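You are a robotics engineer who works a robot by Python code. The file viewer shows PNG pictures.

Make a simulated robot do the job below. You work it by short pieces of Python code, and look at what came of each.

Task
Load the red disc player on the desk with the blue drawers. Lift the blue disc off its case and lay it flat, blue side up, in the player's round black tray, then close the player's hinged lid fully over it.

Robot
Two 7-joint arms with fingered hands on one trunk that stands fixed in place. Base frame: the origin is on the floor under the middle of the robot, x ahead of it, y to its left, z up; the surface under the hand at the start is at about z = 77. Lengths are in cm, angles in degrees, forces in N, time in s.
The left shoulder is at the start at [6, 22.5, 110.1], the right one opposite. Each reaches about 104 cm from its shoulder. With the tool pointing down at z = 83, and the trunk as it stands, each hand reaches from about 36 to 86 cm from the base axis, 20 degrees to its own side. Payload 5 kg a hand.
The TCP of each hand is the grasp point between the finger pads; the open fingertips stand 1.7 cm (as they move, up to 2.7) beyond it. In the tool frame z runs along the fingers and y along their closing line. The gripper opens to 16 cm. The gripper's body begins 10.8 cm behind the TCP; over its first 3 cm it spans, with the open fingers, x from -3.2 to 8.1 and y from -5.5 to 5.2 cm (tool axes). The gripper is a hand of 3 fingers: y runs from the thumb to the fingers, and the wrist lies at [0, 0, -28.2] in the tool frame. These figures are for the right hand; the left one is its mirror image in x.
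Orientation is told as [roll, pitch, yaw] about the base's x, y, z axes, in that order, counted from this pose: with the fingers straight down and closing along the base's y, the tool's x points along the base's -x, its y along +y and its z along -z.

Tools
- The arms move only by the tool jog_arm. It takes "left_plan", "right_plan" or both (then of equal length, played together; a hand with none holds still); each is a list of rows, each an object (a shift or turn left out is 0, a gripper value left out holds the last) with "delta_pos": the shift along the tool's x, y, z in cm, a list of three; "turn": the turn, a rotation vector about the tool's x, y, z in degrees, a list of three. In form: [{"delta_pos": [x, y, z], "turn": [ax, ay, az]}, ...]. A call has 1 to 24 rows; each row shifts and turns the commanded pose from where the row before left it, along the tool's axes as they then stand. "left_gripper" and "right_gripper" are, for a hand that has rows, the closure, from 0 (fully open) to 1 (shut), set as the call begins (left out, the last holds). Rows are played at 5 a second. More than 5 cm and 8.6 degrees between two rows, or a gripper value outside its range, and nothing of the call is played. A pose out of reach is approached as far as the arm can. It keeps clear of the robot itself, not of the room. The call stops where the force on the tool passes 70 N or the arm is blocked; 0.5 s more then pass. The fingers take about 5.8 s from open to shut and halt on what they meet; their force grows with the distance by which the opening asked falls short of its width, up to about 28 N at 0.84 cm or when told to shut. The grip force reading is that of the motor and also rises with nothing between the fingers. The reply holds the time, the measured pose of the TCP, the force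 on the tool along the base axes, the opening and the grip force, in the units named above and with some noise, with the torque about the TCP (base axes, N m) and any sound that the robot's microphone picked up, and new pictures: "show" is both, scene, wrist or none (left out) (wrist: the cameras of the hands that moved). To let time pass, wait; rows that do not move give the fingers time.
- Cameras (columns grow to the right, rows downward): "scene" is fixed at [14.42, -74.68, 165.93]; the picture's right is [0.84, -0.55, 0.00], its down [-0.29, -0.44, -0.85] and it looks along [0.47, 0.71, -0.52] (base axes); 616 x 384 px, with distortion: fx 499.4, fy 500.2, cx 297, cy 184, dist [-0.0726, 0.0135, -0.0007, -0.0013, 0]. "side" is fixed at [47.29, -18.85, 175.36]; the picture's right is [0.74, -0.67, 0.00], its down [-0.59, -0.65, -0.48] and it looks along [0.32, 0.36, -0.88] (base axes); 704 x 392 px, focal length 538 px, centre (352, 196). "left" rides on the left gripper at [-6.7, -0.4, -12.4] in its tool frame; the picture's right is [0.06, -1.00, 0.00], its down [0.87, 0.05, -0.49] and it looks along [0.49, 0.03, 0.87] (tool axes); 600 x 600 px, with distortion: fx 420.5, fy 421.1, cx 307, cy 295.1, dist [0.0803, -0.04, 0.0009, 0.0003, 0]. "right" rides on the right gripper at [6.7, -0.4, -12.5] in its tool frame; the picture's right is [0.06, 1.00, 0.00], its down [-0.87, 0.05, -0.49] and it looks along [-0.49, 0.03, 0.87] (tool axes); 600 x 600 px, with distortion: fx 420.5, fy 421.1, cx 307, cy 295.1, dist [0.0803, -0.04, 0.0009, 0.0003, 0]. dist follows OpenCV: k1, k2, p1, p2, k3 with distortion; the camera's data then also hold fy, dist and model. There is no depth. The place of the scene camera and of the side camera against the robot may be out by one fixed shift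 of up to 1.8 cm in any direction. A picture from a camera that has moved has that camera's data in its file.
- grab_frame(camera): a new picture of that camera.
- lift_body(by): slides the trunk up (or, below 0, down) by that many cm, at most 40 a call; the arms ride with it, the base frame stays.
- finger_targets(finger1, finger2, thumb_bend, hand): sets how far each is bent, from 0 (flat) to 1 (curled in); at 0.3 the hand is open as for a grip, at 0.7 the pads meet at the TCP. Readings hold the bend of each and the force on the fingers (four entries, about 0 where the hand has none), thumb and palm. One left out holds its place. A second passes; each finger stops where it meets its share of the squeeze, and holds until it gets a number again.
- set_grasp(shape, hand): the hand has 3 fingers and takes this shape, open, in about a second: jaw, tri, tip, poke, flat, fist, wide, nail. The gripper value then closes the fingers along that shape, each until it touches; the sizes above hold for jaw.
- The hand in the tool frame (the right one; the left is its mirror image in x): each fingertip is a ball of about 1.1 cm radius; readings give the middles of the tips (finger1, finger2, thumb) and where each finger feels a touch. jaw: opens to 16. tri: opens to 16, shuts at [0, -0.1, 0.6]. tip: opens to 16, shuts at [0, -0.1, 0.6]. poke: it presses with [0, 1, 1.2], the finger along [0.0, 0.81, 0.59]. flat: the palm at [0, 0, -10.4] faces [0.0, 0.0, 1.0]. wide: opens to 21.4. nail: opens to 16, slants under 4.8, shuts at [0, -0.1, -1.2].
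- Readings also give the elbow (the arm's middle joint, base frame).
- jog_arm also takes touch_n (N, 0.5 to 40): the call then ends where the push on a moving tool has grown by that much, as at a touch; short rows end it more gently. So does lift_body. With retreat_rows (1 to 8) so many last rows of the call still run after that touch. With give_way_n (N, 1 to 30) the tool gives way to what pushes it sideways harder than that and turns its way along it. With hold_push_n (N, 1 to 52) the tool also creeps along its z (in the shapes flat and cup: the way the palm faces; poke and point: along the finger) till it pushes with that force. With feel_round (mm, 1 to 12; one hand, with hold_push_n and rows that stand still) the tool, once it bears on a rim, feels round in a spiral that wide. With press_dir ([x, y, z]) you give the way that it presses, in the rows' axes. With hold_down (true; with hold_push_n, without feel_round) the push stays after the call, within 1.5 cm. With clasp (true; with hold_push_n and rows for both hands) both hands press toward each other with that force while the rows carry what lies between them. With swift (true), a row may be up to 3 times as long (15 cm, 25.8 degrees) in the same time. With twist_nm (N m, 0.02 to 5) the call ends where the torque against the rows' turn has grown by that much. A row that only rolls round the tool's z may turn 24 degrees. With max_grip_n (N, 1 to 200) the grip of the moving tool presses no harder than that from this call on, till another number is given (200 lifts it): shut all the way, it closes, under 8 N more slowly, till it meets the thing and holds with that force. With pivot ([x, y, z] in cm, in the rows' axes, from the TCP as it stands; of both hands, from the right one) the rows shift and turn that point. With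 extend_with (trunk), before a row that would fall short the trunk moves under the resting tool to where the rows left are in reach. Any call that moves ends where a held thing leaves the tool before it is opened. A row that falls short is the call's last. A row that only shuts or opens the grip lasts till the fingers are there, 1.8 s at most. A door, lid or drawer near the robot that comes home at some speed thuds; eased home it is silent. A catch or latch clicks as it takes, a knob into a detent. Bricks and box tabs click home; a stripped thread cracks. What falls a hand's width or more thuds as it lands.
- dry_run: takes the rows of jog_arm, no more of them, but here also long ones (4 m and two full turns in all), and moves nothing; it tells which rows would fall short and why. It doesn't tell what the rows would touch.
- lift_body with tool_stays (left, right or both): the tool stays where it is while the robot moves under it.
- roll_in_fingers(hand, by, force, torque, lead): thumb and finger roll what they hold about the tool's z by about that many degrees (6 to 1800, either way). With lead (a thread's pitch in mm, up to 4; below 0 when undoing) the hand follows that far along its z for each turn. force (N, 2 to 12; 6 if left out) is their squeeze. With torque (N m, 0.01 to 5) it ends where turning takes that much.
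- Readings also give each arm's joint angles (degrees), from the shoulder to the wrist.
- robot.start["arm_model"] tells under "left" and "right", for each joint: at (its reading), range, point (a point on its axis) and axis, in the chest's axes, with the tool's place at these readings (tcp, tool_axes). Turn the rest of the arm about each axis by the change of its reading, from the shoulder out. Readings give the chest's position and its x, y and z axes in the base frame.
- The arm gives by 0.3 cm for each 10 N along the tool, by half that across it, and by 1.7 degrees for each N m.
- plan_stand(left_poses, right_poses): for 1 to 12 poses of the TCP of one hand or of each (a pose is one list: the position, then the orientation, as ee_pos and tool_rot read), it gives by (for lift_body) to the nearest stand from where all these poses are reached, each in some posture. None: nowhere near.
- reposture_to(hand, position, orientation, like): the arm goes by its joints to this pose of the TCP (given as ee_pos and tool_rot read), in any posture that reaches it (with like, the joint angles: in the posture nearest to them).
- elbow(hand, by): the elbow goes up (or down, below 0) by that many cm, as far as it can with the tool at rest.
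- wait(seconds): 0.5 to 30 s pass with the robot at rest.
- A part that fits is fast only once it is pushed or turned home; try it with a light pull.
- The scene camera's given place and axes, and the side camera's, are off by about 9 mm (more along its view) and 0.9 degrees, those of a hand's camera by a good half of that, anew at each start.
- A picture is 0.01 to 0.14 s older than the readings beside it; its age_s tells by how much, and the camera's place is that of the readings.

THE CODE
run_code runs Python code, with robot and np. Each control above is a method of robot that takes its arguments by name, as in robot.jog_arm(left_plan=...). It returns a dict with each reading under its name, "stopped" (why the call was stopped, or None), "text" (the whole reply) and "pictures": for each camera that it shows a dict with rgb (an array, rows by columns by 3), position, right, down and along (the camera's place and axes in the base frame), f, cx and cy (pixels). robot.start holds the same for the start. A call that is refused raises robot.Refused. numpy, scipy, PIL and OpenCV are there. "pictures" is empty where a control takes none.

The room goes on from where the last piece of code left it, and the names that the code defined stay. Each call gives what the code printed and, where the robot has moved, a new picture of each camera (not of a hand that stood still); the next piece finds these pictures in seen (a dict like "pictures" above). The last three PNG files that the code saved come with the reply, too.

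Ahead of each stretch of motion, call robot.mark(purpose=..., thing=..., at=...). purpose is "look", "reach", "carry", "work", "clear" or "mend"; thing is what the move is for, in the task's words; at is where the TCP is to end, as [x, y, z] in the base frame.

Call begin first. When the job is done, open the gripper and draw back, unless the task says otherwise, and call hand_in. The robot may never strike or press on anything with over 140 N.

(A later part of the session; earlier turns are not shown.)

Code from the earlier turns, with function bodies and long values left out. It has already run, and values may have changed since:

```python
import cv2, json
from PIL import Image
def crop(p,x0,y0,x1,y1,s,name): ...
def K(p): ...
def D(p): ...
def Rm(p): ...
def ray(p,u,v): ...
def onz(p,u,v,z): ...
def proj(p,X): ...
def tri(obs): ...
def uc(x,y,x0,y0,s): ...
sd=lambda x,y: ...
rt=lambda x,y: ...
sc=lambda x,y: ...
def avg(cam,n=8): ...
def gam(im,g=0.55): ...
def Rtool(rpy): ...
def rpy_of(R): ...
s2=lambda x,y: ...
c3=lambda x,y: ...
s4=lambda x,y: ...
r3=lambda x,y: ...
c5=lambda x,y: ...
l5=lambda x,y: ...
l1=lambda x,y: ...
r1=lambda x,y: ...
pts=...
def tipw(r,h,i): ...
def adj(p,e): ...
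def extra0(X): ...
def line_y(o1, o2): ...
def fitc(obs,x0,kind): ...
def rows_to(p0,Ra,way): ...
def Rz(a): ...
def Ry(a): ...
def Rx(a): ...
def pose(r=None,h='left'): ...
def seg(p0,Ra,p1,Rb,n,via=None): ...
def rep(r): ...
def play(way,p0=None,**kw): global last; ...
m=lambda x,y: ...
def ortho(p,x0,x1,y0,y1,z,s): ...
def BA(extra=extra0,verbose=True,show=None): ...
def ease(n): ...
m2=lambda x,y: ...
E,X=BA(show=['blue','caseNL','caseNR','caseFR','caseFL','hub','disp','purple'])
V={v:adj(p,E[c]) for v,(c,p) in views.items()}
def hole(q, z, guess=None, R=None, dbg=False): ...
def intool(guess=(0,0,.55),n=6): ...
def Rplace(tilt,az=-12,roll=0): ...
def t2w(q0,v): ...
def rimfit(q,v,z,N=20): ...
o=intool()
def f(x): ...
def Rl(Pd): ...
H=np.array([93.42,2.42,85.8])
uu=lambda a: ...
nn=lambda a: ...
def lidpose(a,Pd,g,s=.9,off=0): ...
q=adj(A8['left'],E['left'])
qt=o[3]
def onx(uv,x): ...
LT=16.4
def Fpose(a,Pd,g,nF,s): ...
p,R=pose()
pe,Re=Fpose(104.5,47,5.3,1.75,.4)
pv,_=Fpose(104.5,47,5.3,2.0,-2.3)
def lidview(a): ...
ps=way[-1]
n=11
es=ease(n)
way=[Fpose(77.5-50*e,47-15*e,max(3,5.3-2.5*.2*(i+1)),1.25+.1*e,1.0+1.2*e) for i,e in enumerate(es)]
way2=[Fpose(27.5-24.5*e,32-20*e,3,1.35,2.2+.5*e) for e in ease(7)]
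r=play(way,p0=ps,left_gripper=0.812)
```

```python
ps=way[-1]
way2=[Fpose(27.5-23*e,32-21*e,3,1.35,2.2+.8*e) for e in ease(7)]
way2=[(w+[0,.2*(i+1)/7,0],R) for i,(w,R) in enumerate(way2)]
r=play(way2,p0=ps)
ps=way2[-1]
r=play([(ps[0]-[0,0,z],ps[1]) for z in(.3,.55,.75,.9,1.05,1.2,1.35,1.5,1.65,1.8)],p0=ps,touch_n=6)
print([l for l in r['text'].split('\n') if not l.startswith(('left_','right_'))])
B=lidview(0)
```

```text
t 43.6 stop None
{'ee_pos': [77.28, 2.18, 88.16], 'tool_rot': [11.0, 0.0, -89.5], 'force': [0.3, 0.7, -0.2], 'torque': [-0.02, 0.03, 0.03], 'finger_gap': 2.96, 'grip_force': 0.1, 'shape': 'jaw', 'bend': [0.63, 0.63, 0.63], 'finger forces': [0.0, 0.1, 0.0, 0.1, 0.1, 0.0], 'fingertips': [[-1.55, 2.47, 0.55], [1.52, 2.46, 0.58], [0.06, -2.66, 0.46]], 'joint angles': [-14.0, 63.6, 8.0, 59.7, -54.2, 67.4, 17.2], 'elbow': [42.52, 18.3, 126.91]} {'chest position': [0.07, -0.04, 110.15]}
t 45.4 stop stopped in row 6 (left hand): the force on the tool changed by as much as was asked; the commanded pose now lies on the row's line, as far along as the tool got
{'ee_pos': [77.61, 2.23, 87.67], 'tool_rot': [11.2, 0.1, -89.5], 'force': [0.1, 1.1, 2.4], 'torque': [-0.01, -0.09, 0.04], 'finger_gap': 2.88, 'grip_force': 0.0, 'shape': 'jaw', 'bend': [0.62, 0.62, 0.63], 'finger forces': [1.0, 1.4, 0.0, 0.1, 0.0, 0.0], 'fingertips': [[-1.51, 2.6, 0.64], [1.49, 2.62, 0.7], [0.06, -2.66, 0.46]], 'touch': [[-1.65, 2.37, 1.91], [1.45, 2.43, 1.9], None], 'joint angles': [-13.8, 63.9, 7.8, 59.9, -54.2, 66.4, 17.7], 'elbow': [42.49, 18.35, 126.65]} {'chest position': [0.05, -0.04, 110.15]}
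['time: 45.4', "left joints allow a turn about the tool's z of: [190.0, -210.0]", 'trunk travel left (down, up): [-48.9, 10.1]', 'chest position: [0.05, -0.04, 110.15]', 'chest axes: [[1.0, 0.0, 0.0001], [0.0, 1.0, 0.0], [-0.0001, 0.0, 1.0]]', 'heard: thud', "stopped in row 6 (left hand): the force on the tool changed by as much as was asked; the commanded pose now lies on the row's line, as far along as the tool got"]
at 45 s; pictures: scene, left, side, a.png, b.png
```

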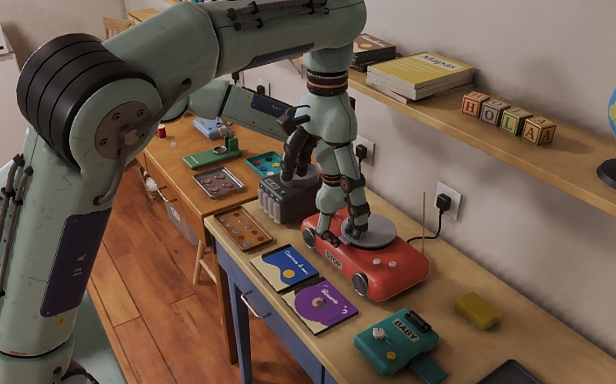

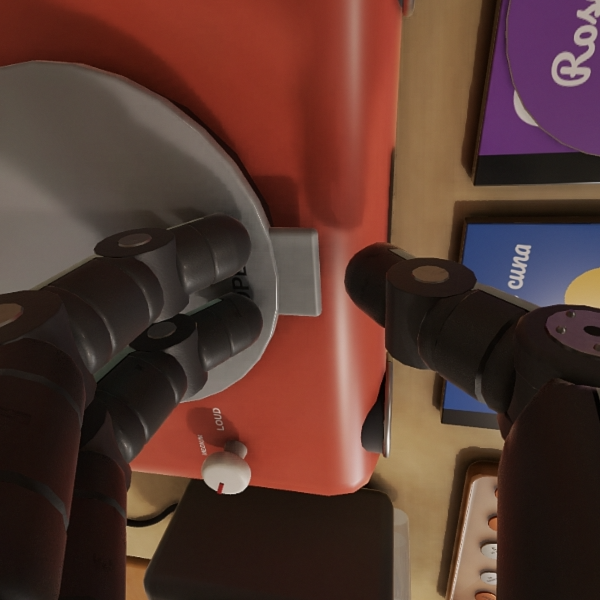

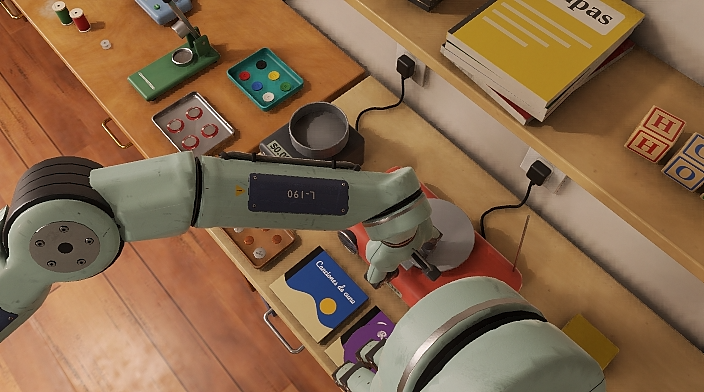

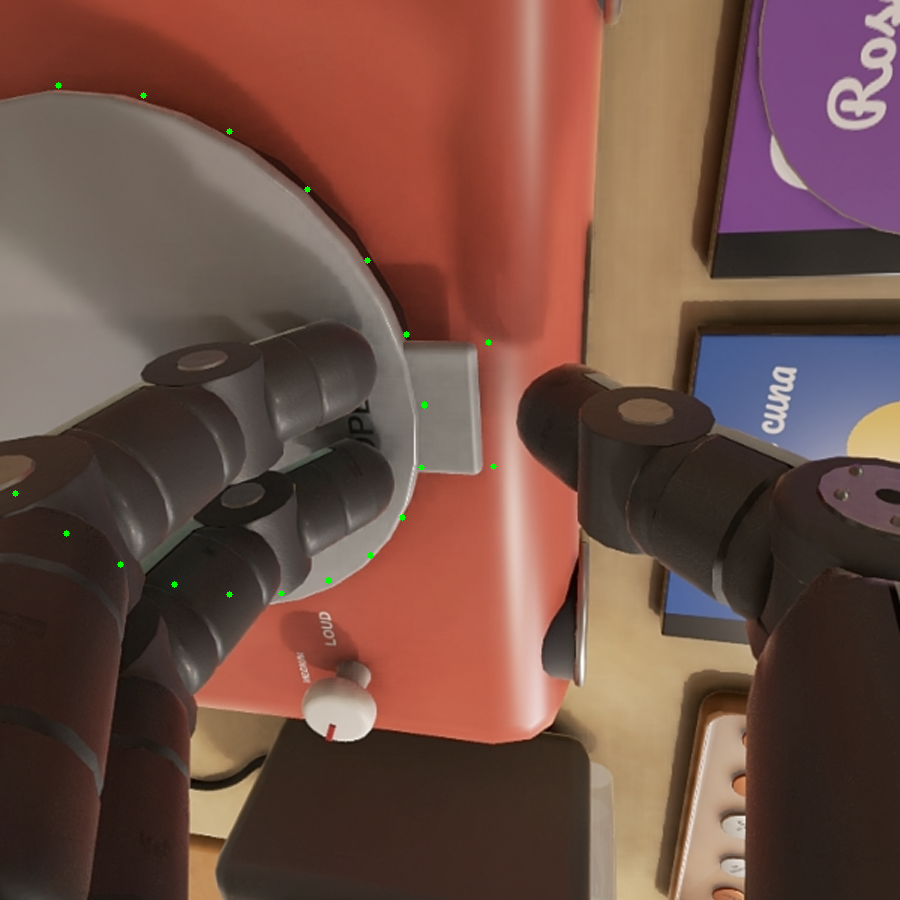

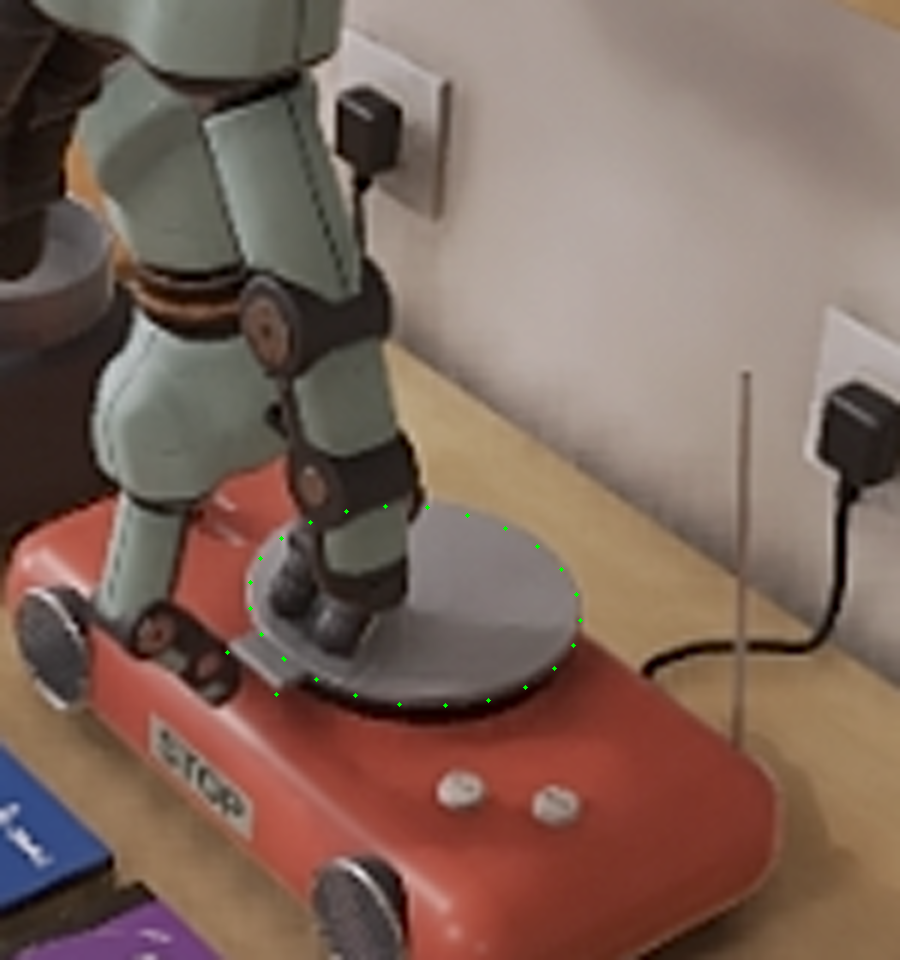

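```python
p,R=pose()
end=np.array([65,17,104.])
robot.mark(purpose='clear',thing="player's hinged lid",at=[65,17,104])
r=play(seg(p,R,end,Rl(5),12,via=[p+[-1,0,10]]),left_gripper=0.0)
print([l for l in r['text'].split('\n') if 'heard' in l])
B={c:avg(c,6) for c in('side','scene','right')}
crop(B['scene'],230,140,480,360,5,'a.png')
crop(B['right'],300,130,600,560,3,'b.png')
crop(B['side'],250,120,560,392,4,'c.png')
```

```text
t 48.1 stop None
{'ee_pos': [64.9, 16.96, 103.85], 'tool_rot': [4.9, -0.1, -90.1], 'force': [-0.7, -0.4, 0.1], 'torque': [0.0, 0.03, -0.01], 'finger_gap': 16.0, 'grip_force': 0.1, 'shape': 'jaw', 'bend': [0.3, 0.3, 0.3], 'finger forces': [0.1, 0.0, 0.1, 0.0, 0.0, 0.0], 'fingertips': [[-1.42, 9.1, 0.57], [1.51, 9.11, 0.63], [-0.04, -9.21, 0.56]], 'joint angles': [-7.2, 32.7, 8.0, 85.5, -49.1, 76.5, 4.0], 'elbow': [30.69, 29.95, 141.22]} {'chest position': [0.07, -0.03, 110.15]}
[]
at 48 s; pictures: scene, left, side, a.png, b.png, c.png
```

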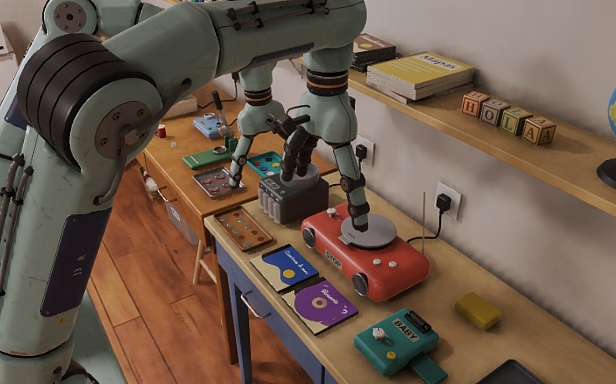

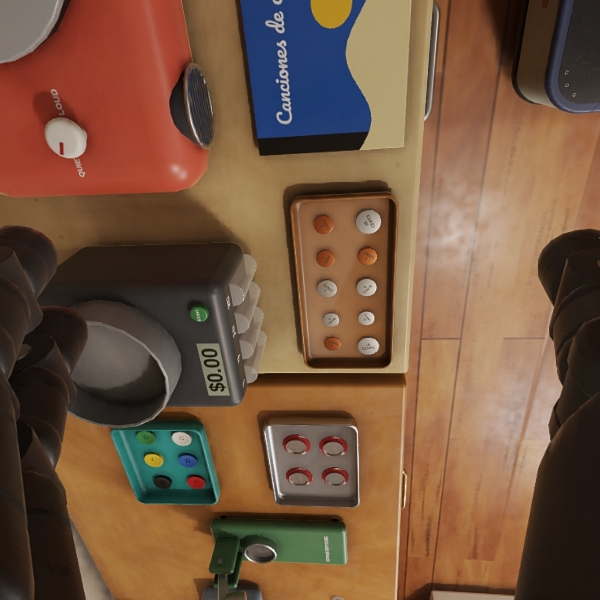

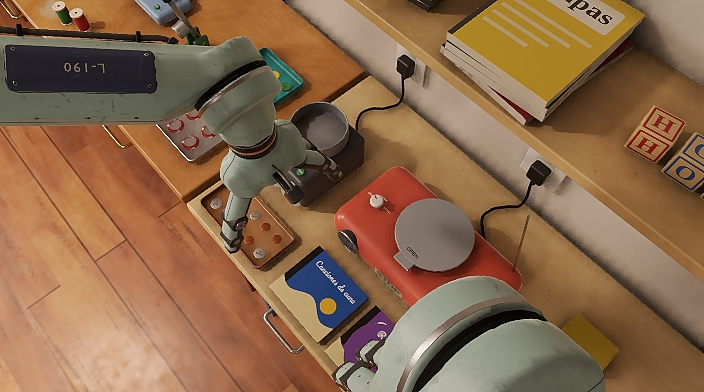

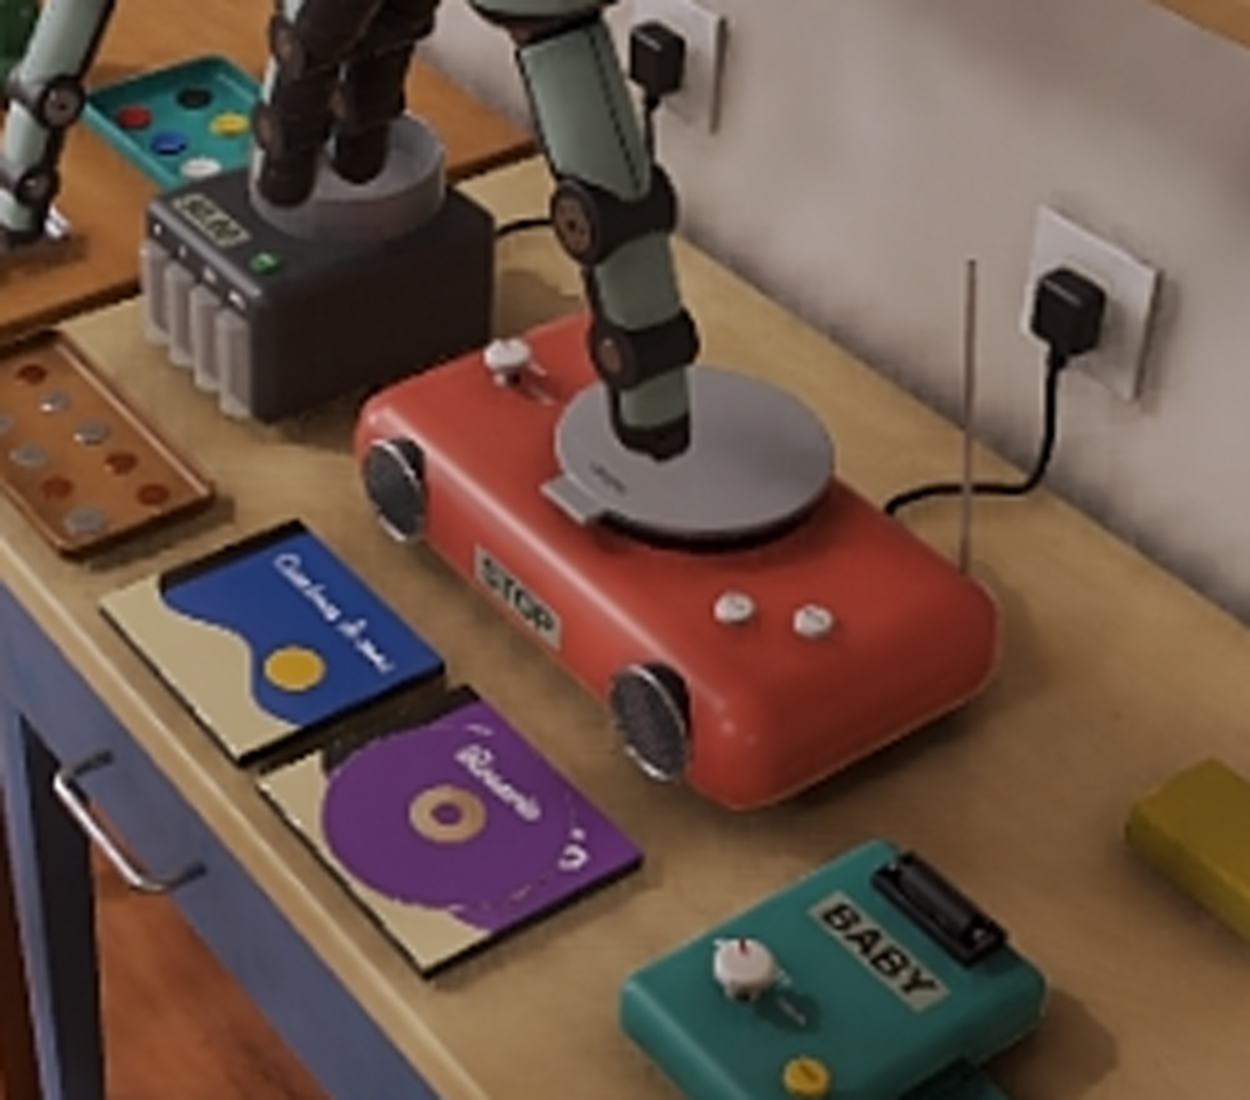

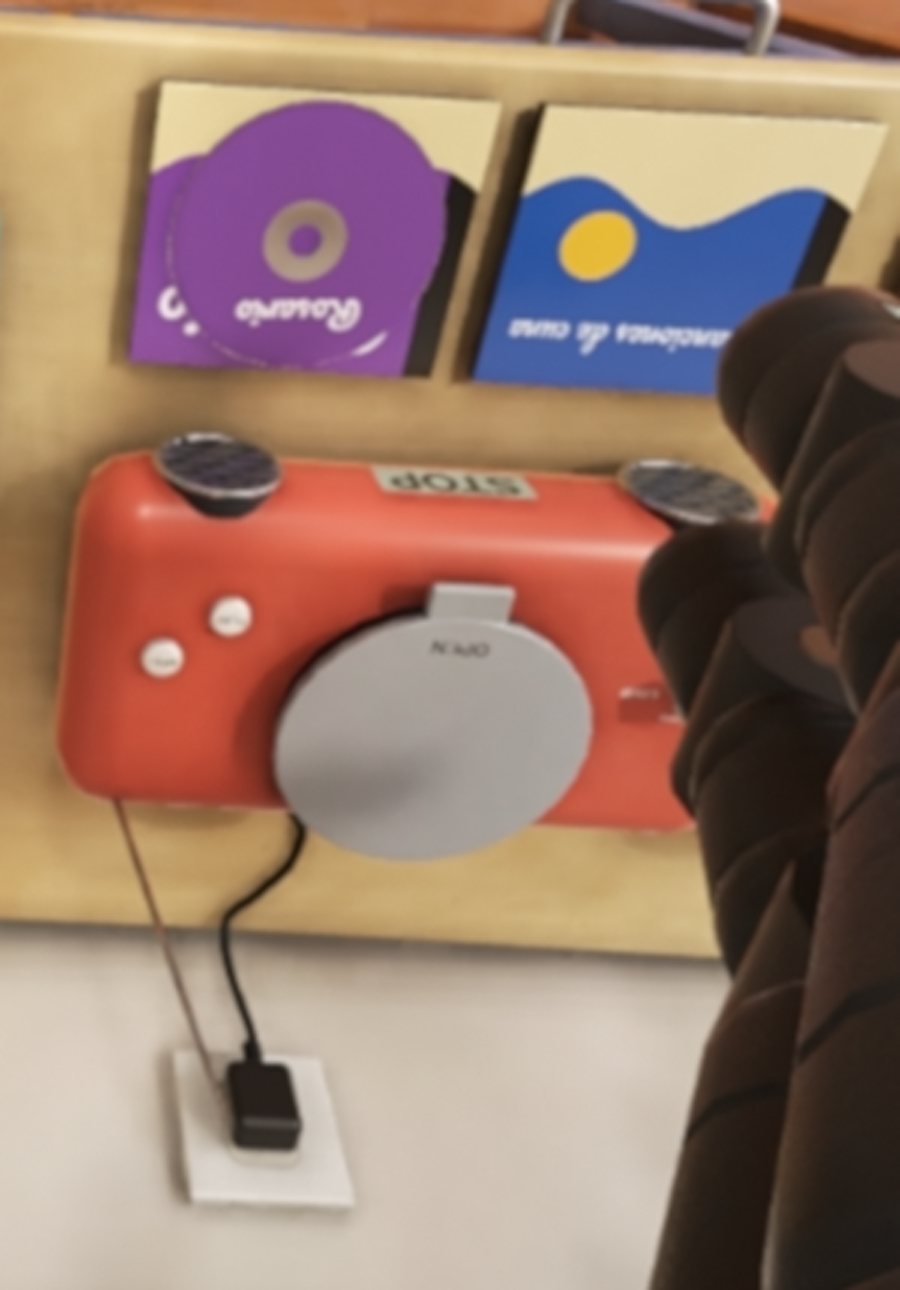

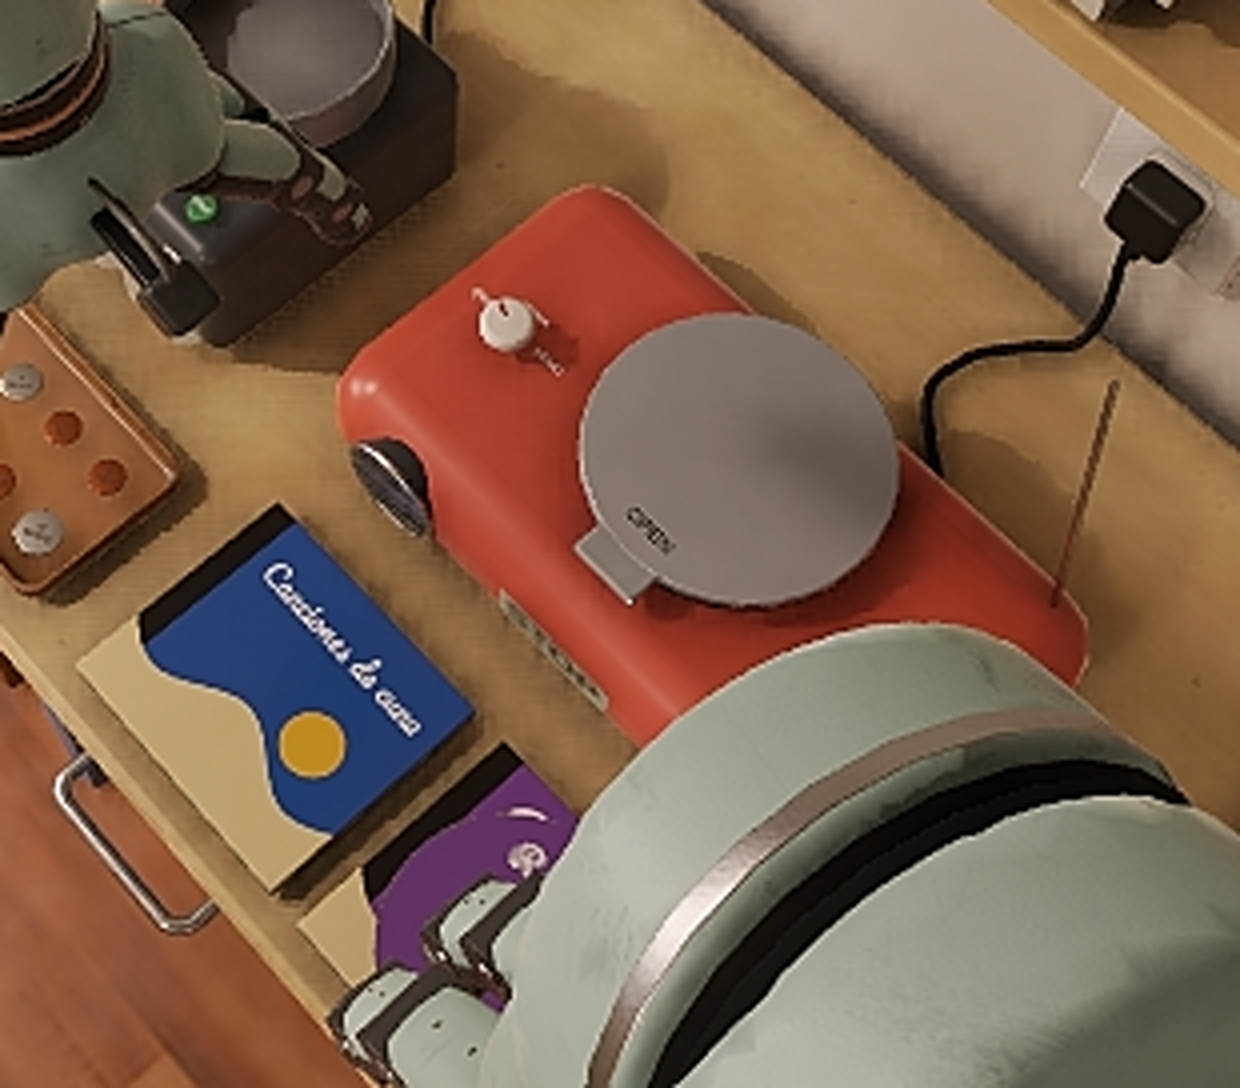

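```python
print(fitc([s4(580,450),s4(735,313),s4(899,465),s4(745,606),s4(850,355),s4(620,360),c5(555,445),c5(834,455),c5(710,367),c5(700,539),r3(275,755),r3(410,860),r3(593,720),r3(360,630)],[86,2.5,86,7.1,0],'tilt'))
print(tri([(V[v],*uv) for v,uv in(s4(575,547),r3(515,587),c5(541,488))]),tri([(V[v],*uv) for v,uv in(s4(631,603),r3(433,584),c5(584,524))]))
```

```text
(array([85.95,  2.57, 85.82,  7.2 , -2.69]), np.float64(0.20935319119515405))
(array([77.28,  4.31, 85.86]), array([0.08, 0.11, 0.03])) (array([77.28,  0.77, 85.89]), array([0.04, 0.05, 0.01]))
at 48 s; pictures: none, as the robot has not moved
```

Request:
hand_in()

```text
Handed in.
```

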